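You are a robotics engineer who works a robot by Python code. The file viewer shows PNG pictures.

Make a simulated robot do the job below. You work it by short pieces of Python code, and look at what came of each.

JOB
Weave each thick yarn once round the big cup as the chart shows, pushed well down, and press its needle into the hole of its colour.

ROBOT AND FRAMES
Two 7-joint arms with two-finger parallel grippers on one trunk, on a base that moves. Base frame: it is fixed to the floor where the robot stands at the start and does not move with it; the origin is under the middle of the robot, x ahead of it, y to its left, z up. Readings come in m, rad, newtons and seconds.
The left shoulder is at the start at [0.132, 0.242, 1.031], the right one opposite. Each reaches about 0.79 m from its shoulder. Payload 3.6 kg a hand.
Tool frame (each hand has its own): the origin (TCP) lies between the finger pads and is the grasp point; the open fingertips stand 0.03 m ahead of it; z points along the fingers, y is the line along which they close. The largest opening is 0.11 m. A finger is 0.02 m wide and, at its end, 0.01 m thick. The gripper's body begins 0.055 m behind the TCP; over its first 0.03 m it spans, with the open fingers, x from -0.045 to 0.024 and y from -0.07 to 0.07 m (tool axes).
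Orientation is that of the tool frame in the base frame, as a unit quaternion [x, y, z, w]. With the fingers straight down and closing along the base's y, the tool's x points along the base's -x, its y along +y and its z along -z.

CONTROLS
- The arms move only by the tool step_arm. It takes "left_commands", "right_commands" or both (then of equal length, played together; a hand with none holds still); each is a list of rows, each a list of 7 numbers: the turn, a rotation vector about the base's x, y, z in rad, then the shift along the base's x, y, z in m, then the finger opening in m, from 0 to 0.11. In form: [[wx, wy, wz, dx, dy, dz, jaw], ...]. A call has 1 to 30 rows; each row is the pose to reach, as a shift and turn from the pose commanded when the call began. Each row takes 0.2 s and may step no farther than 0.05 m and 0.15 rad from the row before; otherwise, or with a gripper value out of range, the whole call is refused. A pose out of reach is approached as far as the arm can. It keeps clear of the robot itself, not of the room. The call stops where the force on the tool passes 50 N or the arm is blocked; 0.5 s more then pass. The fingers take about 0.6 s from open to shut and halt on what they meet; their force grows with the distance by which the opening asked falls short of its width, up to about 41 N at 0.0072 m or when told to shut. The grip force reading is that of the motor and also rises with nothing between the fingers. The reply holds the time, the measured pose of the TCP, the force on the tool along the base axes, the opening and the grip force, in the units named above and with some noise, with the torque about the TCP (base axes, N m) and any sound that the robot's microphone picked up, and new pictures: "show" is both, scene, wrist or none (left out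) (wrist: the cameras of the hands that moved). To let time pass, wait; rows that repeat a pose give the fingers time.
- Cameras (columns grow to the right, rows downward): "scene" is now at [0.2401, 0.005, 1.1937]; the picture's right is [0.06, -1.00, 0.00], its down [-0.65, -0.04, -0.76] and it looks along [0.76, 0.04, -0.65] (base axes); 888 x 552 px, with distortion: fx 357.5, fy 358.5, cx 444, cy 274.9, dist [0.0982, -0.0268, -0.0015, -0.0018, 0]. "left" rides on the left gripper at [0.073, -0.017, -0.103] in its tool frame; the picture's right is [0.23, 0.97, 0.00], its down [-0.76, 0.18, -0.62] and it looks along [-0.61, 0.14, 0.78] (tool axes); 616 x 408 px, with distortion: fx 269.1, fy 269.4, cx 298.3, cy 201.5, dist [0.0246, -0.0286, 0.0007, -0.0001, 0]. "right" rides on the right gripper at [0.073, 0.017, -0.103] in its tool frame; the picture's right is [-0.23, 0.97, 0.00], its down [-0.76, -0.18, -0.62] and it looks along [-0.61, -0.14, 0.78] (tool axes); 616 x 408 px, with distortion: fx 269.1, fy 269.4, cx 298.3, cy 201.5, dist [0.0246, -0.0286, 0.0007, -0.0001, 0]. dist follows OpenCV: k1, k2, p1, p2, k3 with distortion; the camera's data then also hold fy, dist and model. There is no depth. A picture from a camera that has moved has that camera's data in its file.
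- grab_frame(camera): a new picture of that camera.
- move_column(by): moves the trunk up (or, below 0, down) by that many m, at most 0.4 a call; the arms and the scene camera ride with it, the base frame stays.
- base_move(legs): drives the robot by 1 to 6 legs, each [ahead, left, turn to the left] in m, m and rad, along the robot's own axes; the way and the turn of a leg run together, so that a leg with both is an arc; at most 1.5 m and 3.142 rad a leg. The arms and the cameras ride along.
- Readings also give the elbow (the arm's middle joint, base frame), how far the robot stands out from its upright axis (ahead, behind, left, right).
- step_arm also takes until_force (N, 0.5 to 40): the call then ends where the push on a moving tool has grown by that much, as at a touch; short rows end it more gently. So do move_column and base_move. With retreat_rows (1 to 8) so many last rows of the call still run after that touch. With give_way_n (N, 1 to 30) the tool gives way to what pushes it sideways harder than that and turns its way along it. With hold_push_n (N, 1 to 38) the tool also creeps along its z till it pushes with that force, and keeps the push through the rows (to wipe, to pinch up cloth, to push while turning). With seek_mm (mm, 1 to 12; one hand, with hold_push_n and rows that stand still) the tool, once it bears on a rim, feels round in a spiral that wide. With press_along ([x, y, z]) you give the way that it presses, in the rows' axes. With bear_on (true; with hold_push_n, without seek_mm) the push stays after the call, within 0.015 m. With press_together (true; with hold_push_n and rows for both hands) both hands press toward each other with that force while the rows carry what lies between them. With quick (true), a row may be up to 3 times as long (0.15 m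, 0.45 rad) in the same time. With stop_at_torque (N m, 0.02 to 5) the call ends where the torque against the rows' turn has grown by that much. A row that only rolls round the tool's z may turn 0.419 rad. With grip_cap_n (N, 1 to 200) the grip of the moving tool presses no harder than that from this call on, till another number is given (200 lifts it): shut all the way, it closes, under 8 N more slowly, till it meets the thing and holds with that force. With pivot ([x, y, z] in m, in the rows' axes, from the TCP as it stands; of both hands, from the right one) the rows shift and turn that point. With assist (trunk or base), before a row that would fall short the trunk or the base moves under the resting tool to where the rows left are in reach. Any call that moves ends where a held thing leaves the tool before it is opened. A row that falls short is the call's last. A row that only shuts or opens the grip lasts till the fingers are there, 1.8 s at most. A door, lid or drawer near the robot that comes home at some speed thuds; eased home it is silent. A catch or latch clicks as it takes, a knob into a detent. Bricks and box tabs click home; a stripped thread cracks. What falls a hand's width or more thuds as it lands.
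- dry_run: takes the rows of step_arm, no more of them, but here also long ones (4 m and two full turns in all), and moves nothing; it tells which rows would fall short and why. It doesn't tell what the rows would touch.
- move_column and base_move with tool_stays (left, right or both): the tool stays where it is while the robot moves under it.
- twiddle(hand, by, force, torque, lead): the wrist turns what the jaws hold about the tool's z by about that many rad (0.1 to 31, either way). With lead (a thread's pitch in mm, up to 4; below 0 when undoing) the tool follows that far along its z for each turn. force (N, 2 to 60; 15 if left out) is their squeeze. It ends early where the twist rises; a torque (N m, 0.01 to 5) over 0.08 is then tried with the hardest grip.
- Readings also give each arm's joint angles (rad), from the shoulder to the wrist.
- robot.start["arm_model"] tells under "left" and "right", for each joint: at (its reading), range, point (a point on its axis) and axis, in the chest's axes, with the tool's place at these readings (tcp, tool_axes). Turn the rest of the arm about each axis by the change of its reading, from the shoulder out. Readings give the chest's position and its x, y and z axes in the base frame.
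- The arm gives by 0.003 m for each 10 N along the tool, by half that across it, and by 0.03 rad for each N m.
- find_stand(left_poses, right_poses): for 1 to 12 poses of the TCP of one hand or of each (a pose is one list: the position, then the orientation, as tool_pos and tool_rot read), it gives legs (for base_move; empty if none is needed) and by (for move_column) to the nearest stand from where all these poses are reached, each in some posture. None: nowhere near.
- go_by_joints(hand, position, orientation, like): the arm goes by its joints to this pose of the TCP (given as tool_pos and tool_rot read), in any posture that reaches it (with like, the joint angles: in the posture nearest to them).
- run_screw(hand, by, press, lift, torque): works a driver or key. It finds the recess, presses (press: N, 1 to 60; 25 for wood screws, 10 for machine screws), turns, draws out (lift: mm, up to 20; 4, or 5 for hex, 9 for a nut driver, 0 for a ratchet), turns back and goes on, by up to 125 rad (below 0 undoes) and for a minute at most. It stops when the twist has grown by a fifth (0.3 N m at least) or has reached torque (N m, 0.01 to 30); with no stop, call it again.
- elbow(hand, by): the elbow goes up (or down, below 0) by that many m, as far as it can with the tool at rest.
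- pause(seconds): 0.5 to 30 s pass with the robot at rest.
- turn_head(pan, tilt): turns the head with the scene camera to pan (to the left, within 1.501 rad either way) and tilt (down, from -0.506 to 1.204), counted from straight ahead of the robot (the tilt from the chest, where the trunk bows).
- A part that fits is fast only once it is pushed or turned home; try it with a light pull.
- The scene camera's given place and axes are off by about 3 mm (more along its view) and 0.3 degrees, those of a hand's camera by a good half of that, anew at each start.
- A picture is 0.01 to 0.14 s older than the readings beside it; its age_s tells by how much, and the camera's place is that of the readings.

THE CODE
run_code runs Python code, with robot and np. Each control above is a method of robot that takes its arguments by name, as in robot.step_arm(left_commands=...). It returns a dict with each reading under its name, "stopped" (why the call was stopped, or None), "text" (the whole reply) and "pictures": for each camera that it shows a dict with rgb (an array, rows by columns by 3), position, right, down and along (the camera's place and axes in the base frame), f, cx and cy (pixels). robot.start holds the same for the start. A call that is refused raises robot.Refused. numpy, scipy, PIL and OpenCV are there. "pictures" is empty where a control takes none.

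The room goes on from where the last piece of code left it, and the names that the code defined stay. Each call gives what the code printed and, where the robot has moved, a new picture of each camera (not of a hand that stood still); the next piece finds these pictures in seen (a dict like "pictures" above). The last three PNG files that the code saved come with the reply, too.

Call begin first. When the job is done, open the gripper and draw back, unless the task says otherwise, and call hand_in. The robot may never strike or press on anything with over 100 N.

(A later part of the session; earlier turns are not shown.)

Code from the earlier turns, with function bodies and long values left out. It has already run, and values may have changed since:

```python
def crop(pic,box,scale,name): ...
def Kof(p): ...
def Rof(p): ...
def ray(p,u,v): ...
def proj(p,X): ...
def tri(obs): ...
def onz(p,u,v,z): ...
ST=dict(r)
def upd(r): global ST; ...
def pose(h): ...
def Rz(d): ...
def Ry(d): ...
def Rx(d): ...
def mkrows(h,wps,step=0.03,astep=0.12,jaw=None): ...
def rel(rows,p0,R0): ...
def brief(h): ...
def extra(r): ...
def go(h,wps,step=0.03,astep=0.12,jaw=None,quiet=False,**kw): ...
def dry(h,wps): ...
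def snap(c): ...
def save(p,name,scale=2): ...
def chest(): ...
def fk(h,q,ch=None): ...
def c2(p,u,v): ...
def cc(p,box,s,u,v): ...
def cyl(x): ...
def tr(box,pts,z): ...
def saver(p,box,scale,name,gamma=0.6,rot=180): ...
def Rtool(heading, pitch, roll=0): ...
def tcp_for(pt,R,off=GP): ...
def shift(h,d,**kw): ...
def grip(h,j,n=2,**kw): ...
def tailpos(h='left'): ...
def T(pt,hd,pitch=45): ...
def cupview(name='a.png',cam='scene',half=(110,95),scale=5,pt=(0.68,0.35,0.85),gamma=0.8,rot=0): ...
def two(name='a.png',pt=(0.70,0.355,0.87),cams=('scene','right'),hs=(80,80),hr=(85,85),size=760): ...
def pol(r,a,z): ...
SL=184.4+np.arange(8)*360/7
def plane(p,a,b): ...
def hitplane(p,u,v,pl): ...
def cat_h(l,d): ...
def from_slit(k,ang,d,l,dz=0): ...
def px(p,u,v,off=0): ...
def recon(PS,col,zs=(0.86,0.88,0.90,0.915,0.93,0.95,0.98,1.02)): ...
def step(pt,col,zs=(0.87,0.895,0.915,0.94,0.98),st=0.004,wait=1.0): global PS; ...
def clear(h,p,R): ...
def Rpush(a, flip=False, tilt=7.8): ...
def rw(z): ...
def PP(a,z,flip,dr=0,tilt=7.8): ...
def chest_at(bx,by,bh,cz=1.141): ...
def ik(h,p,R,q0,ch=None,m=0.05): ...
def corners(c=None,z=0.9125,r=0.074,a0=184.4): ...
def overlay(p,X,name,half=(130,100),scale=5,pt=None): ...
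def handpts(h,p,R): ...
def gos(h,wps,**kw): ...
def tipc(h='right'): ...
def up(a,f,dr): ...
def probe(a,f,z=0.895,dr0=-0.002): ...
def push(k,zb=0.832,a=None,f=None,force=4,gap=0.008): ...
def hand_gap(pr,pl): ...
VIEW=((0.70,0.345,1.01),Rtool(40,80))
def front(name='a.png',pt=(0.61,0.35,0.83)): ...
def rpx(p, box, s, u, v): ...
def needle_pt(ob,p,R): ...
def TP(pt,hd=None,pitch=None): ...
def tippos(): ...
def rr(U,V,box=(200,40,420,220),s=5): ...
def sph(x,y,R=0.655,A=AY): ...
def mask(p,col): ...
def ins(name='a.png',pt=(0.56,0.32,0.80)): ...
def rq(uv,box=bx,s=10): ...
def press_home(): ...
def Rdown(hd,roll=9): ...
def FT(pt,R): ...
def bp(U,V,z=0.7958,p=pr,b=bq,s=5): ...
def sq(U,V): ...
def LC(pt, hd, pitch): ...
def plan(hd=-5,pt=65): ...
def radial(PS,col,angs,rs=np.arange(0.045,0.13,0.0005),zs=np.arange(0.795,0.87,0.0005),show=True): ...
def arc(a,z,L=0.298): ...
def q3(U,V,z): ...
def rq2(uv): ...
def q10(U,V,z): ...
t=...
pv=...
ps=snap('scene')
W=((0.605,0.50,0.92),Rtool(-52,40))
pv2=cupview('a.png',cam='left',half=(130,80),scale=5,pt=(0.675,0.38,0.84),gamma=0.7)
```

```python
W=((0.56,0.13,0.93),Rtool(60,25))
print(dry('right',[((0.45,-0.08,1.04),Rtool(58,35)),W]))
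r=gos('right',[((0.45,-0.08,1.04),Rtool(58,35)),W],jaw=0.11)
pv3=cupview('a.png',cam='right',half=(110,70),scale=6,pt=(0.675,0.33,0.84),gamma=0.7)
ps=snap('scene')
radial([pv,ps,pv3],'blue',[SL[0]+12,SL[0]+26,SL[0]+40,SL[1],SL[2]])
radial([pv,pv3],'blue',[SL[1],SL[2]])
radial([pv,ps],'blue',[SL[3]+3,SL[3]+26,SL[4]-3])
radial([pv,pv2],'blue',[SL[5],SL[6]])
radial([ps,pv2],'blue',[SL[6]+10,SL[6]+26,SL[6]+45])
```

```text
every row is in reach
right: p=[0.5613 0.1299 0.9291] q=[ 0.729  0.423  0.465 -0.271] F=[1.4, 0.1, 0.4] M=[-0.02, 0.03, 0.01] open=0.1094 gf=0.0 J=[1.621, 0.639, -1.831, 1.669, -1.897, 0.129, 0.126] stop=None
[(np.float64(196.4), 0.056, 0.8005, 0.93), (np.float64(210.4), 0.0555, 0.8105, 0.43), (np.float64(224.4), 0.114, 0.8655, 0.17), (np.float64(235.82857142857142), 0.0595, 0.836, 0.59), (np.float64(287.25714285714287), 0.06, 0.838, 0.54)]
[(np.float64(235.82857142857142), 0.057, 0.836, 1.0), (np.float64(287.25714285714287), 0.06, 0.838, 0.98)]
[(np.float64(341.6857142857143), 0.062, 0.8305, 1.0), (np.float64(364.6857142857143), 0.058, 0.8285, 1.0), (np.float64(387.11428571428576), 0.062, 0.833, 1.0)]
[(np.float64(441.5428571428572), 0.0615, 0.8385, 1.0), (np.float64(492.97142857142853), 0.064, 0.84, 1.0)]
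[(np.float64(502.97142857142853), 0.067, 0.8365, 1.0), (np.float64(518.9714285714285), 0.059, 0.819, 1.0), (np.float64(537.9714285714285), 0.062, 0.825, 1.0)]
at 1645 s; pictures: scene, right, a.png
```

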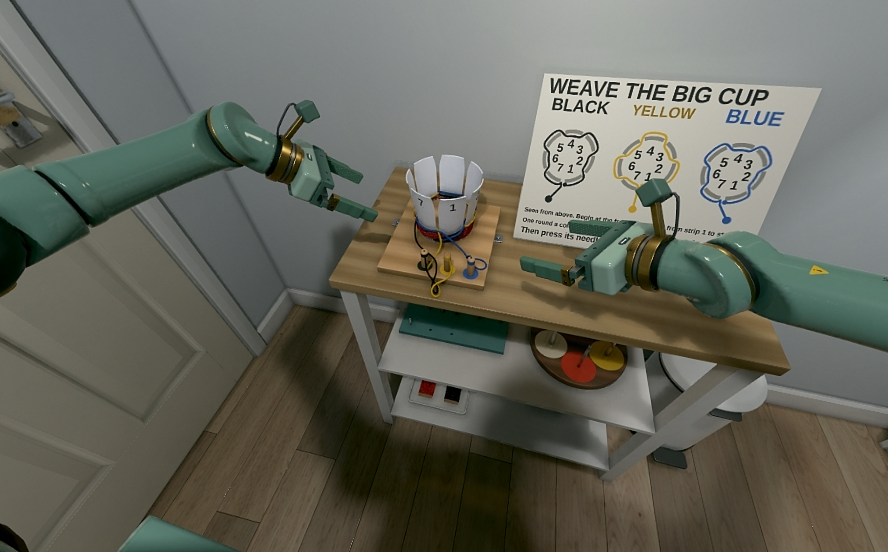

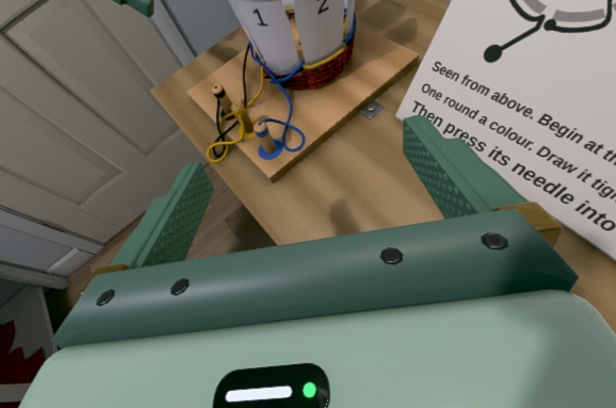

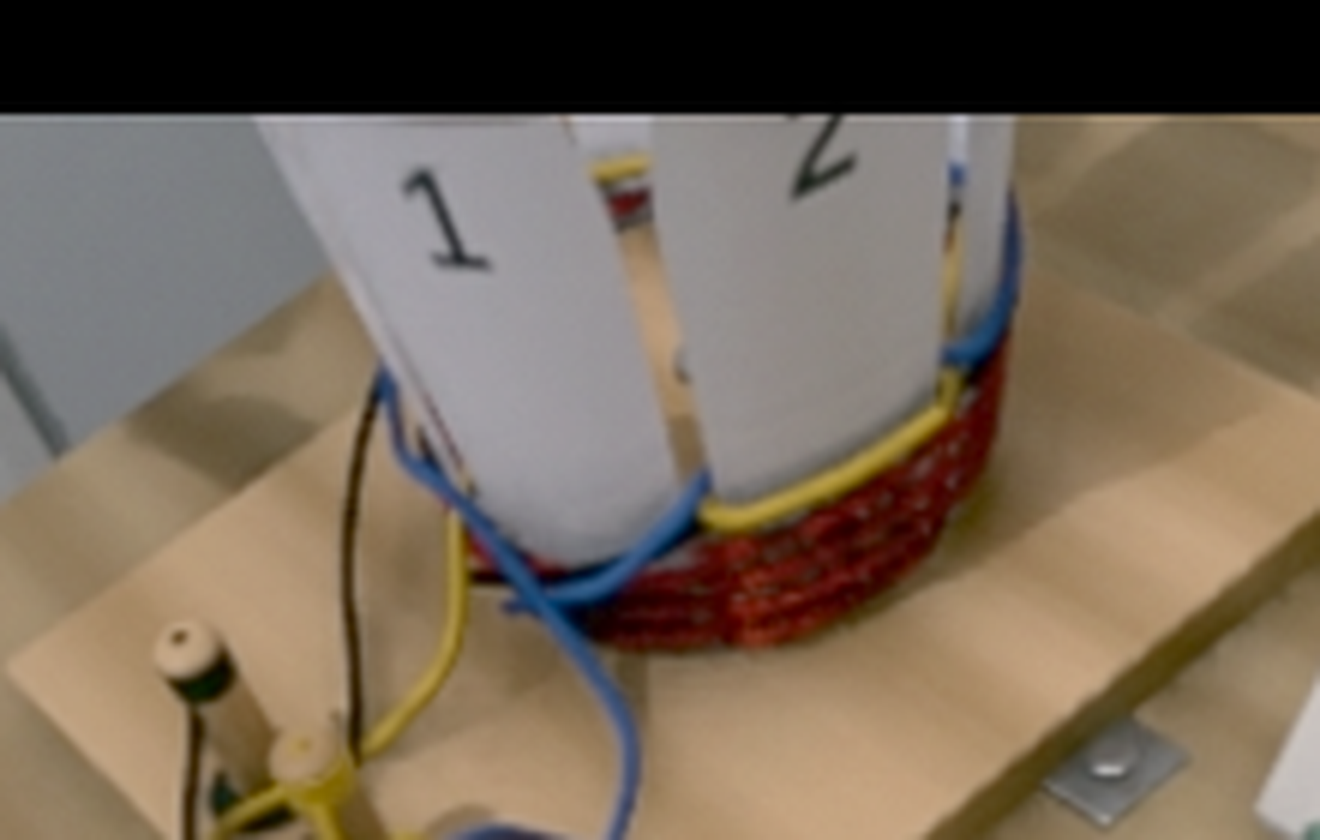

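```python
r=gos('right',[((0.45,-0.08,1.04),Rtool(58,35)),((0.36,-0.25,1.08),Rtool(55,45))],jaw=0.10)
r=gos('left',[((0.52,0.53,1.01),Rtool(-52,48)),((0.38,0.52,1.05),Rtool(-50,55))],jaw=0.10)
upd(robot.pause(seconds=3))
p=cupview('a.png',half=(75,80),scale=7,pt=(0.66,0.35,0.84))
print(brief('left'));print(brief('right'))
```

```text
right: p=[ 0.3579 -0.2496  1.0793] q=[ 0.82   0.425  0.341 -0.174] F=[-0.1, -0.1, 0.5] M=[0.03, 0.02, 0.0] open=0.0998 gf=0.0 J=[2.098, 1.838, -1.599, 2.042, -1.443, 1.524, -1.178] stop=None
left: p=[0.3788 0.518  1.0527] q=[ 0.863 -0.405  0.272  0.127] F=[0.3, 0.1, -0.2] M=[0.0, 0.01, -0.02] open=0.0999 gf=0.1 J=[1.532, 1.684, -1.136, 2.183, -1.59, 1.368, -0.78] stop=None
left: p=[0.3797 0.5184 1.0502] q=[ 0.863 -0.406  0.272  0.129] F=[0.4, -0.3, 0.3] M=[0.0, 0.01, 0.01] open=0.0999 gf=0.1 J=[1.531, 1.682, -1.136, 2.18, -1.588, 1.372, -0.785] stop=None
right: p=[ 0.3579 -0.2491  1.0796] q=[ 0.82   0.426  0.34  -0.174] F=[-0.3, -0.2, 0.8] M=[0.03, -0.01, 0.0] open=0.0998 gf=0.1 J=[2.098, 1.834, -1.599, 2.04, -1.443, 1.525, -1.178] stop=None
at 1654 s; pictures: scene, right, left, a.png
```

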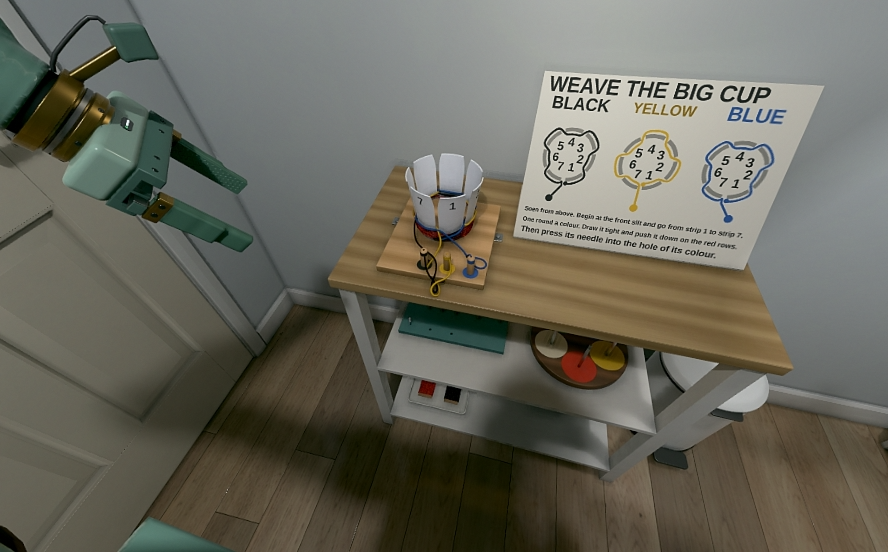

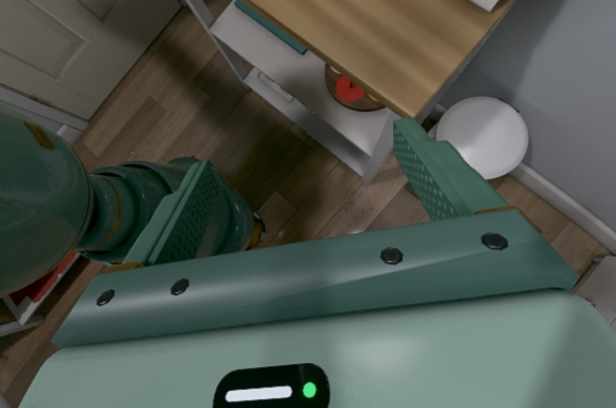

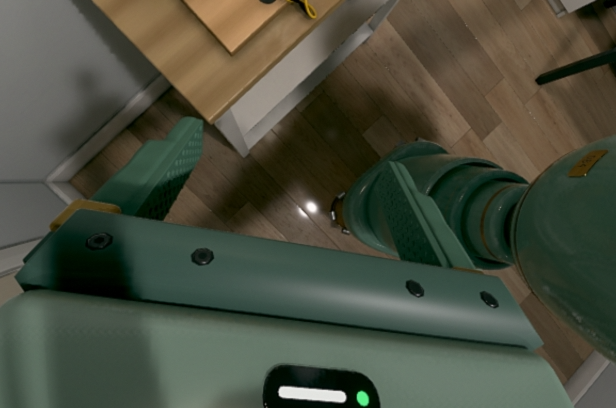

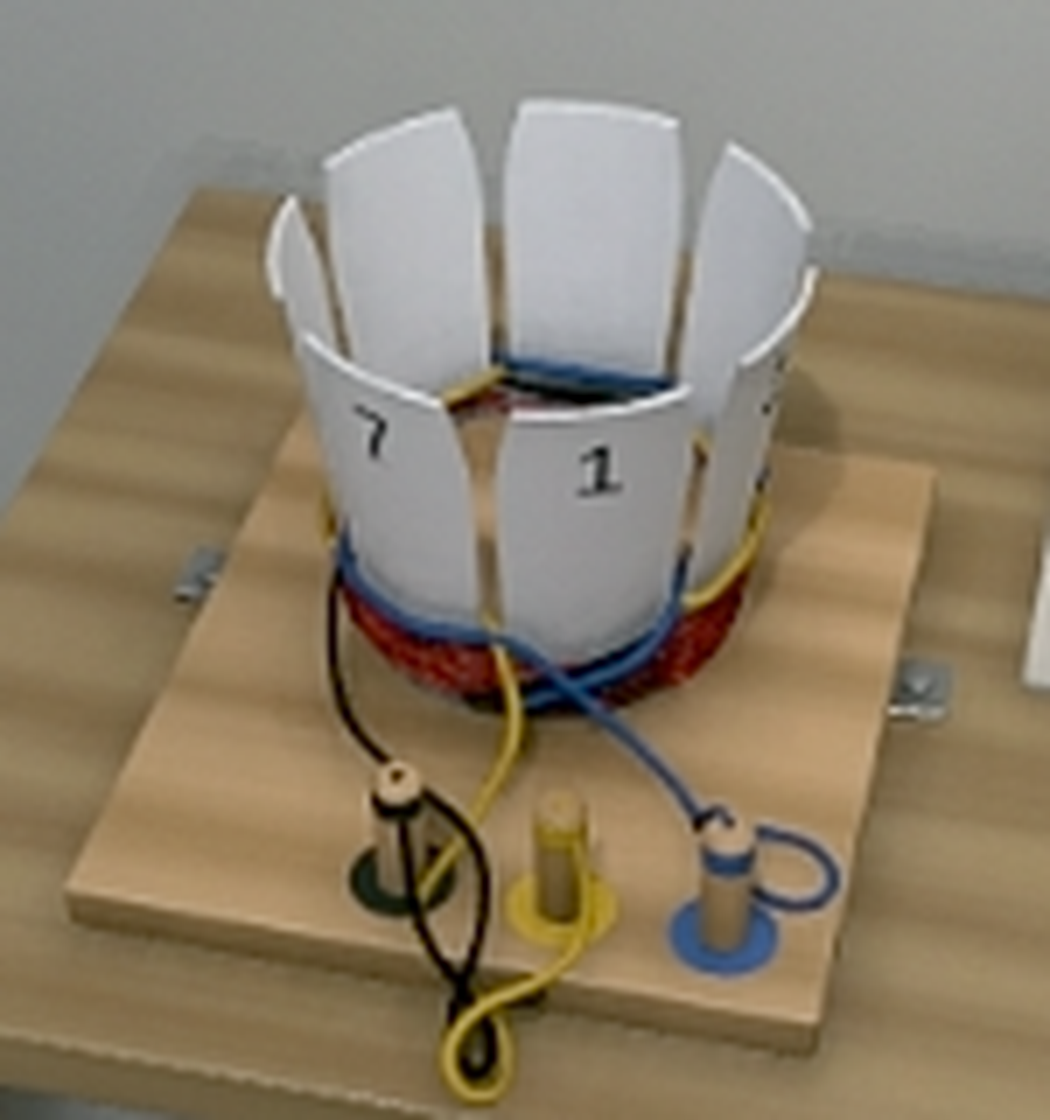

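Request:
hand_in()

```text
Handed in.
```

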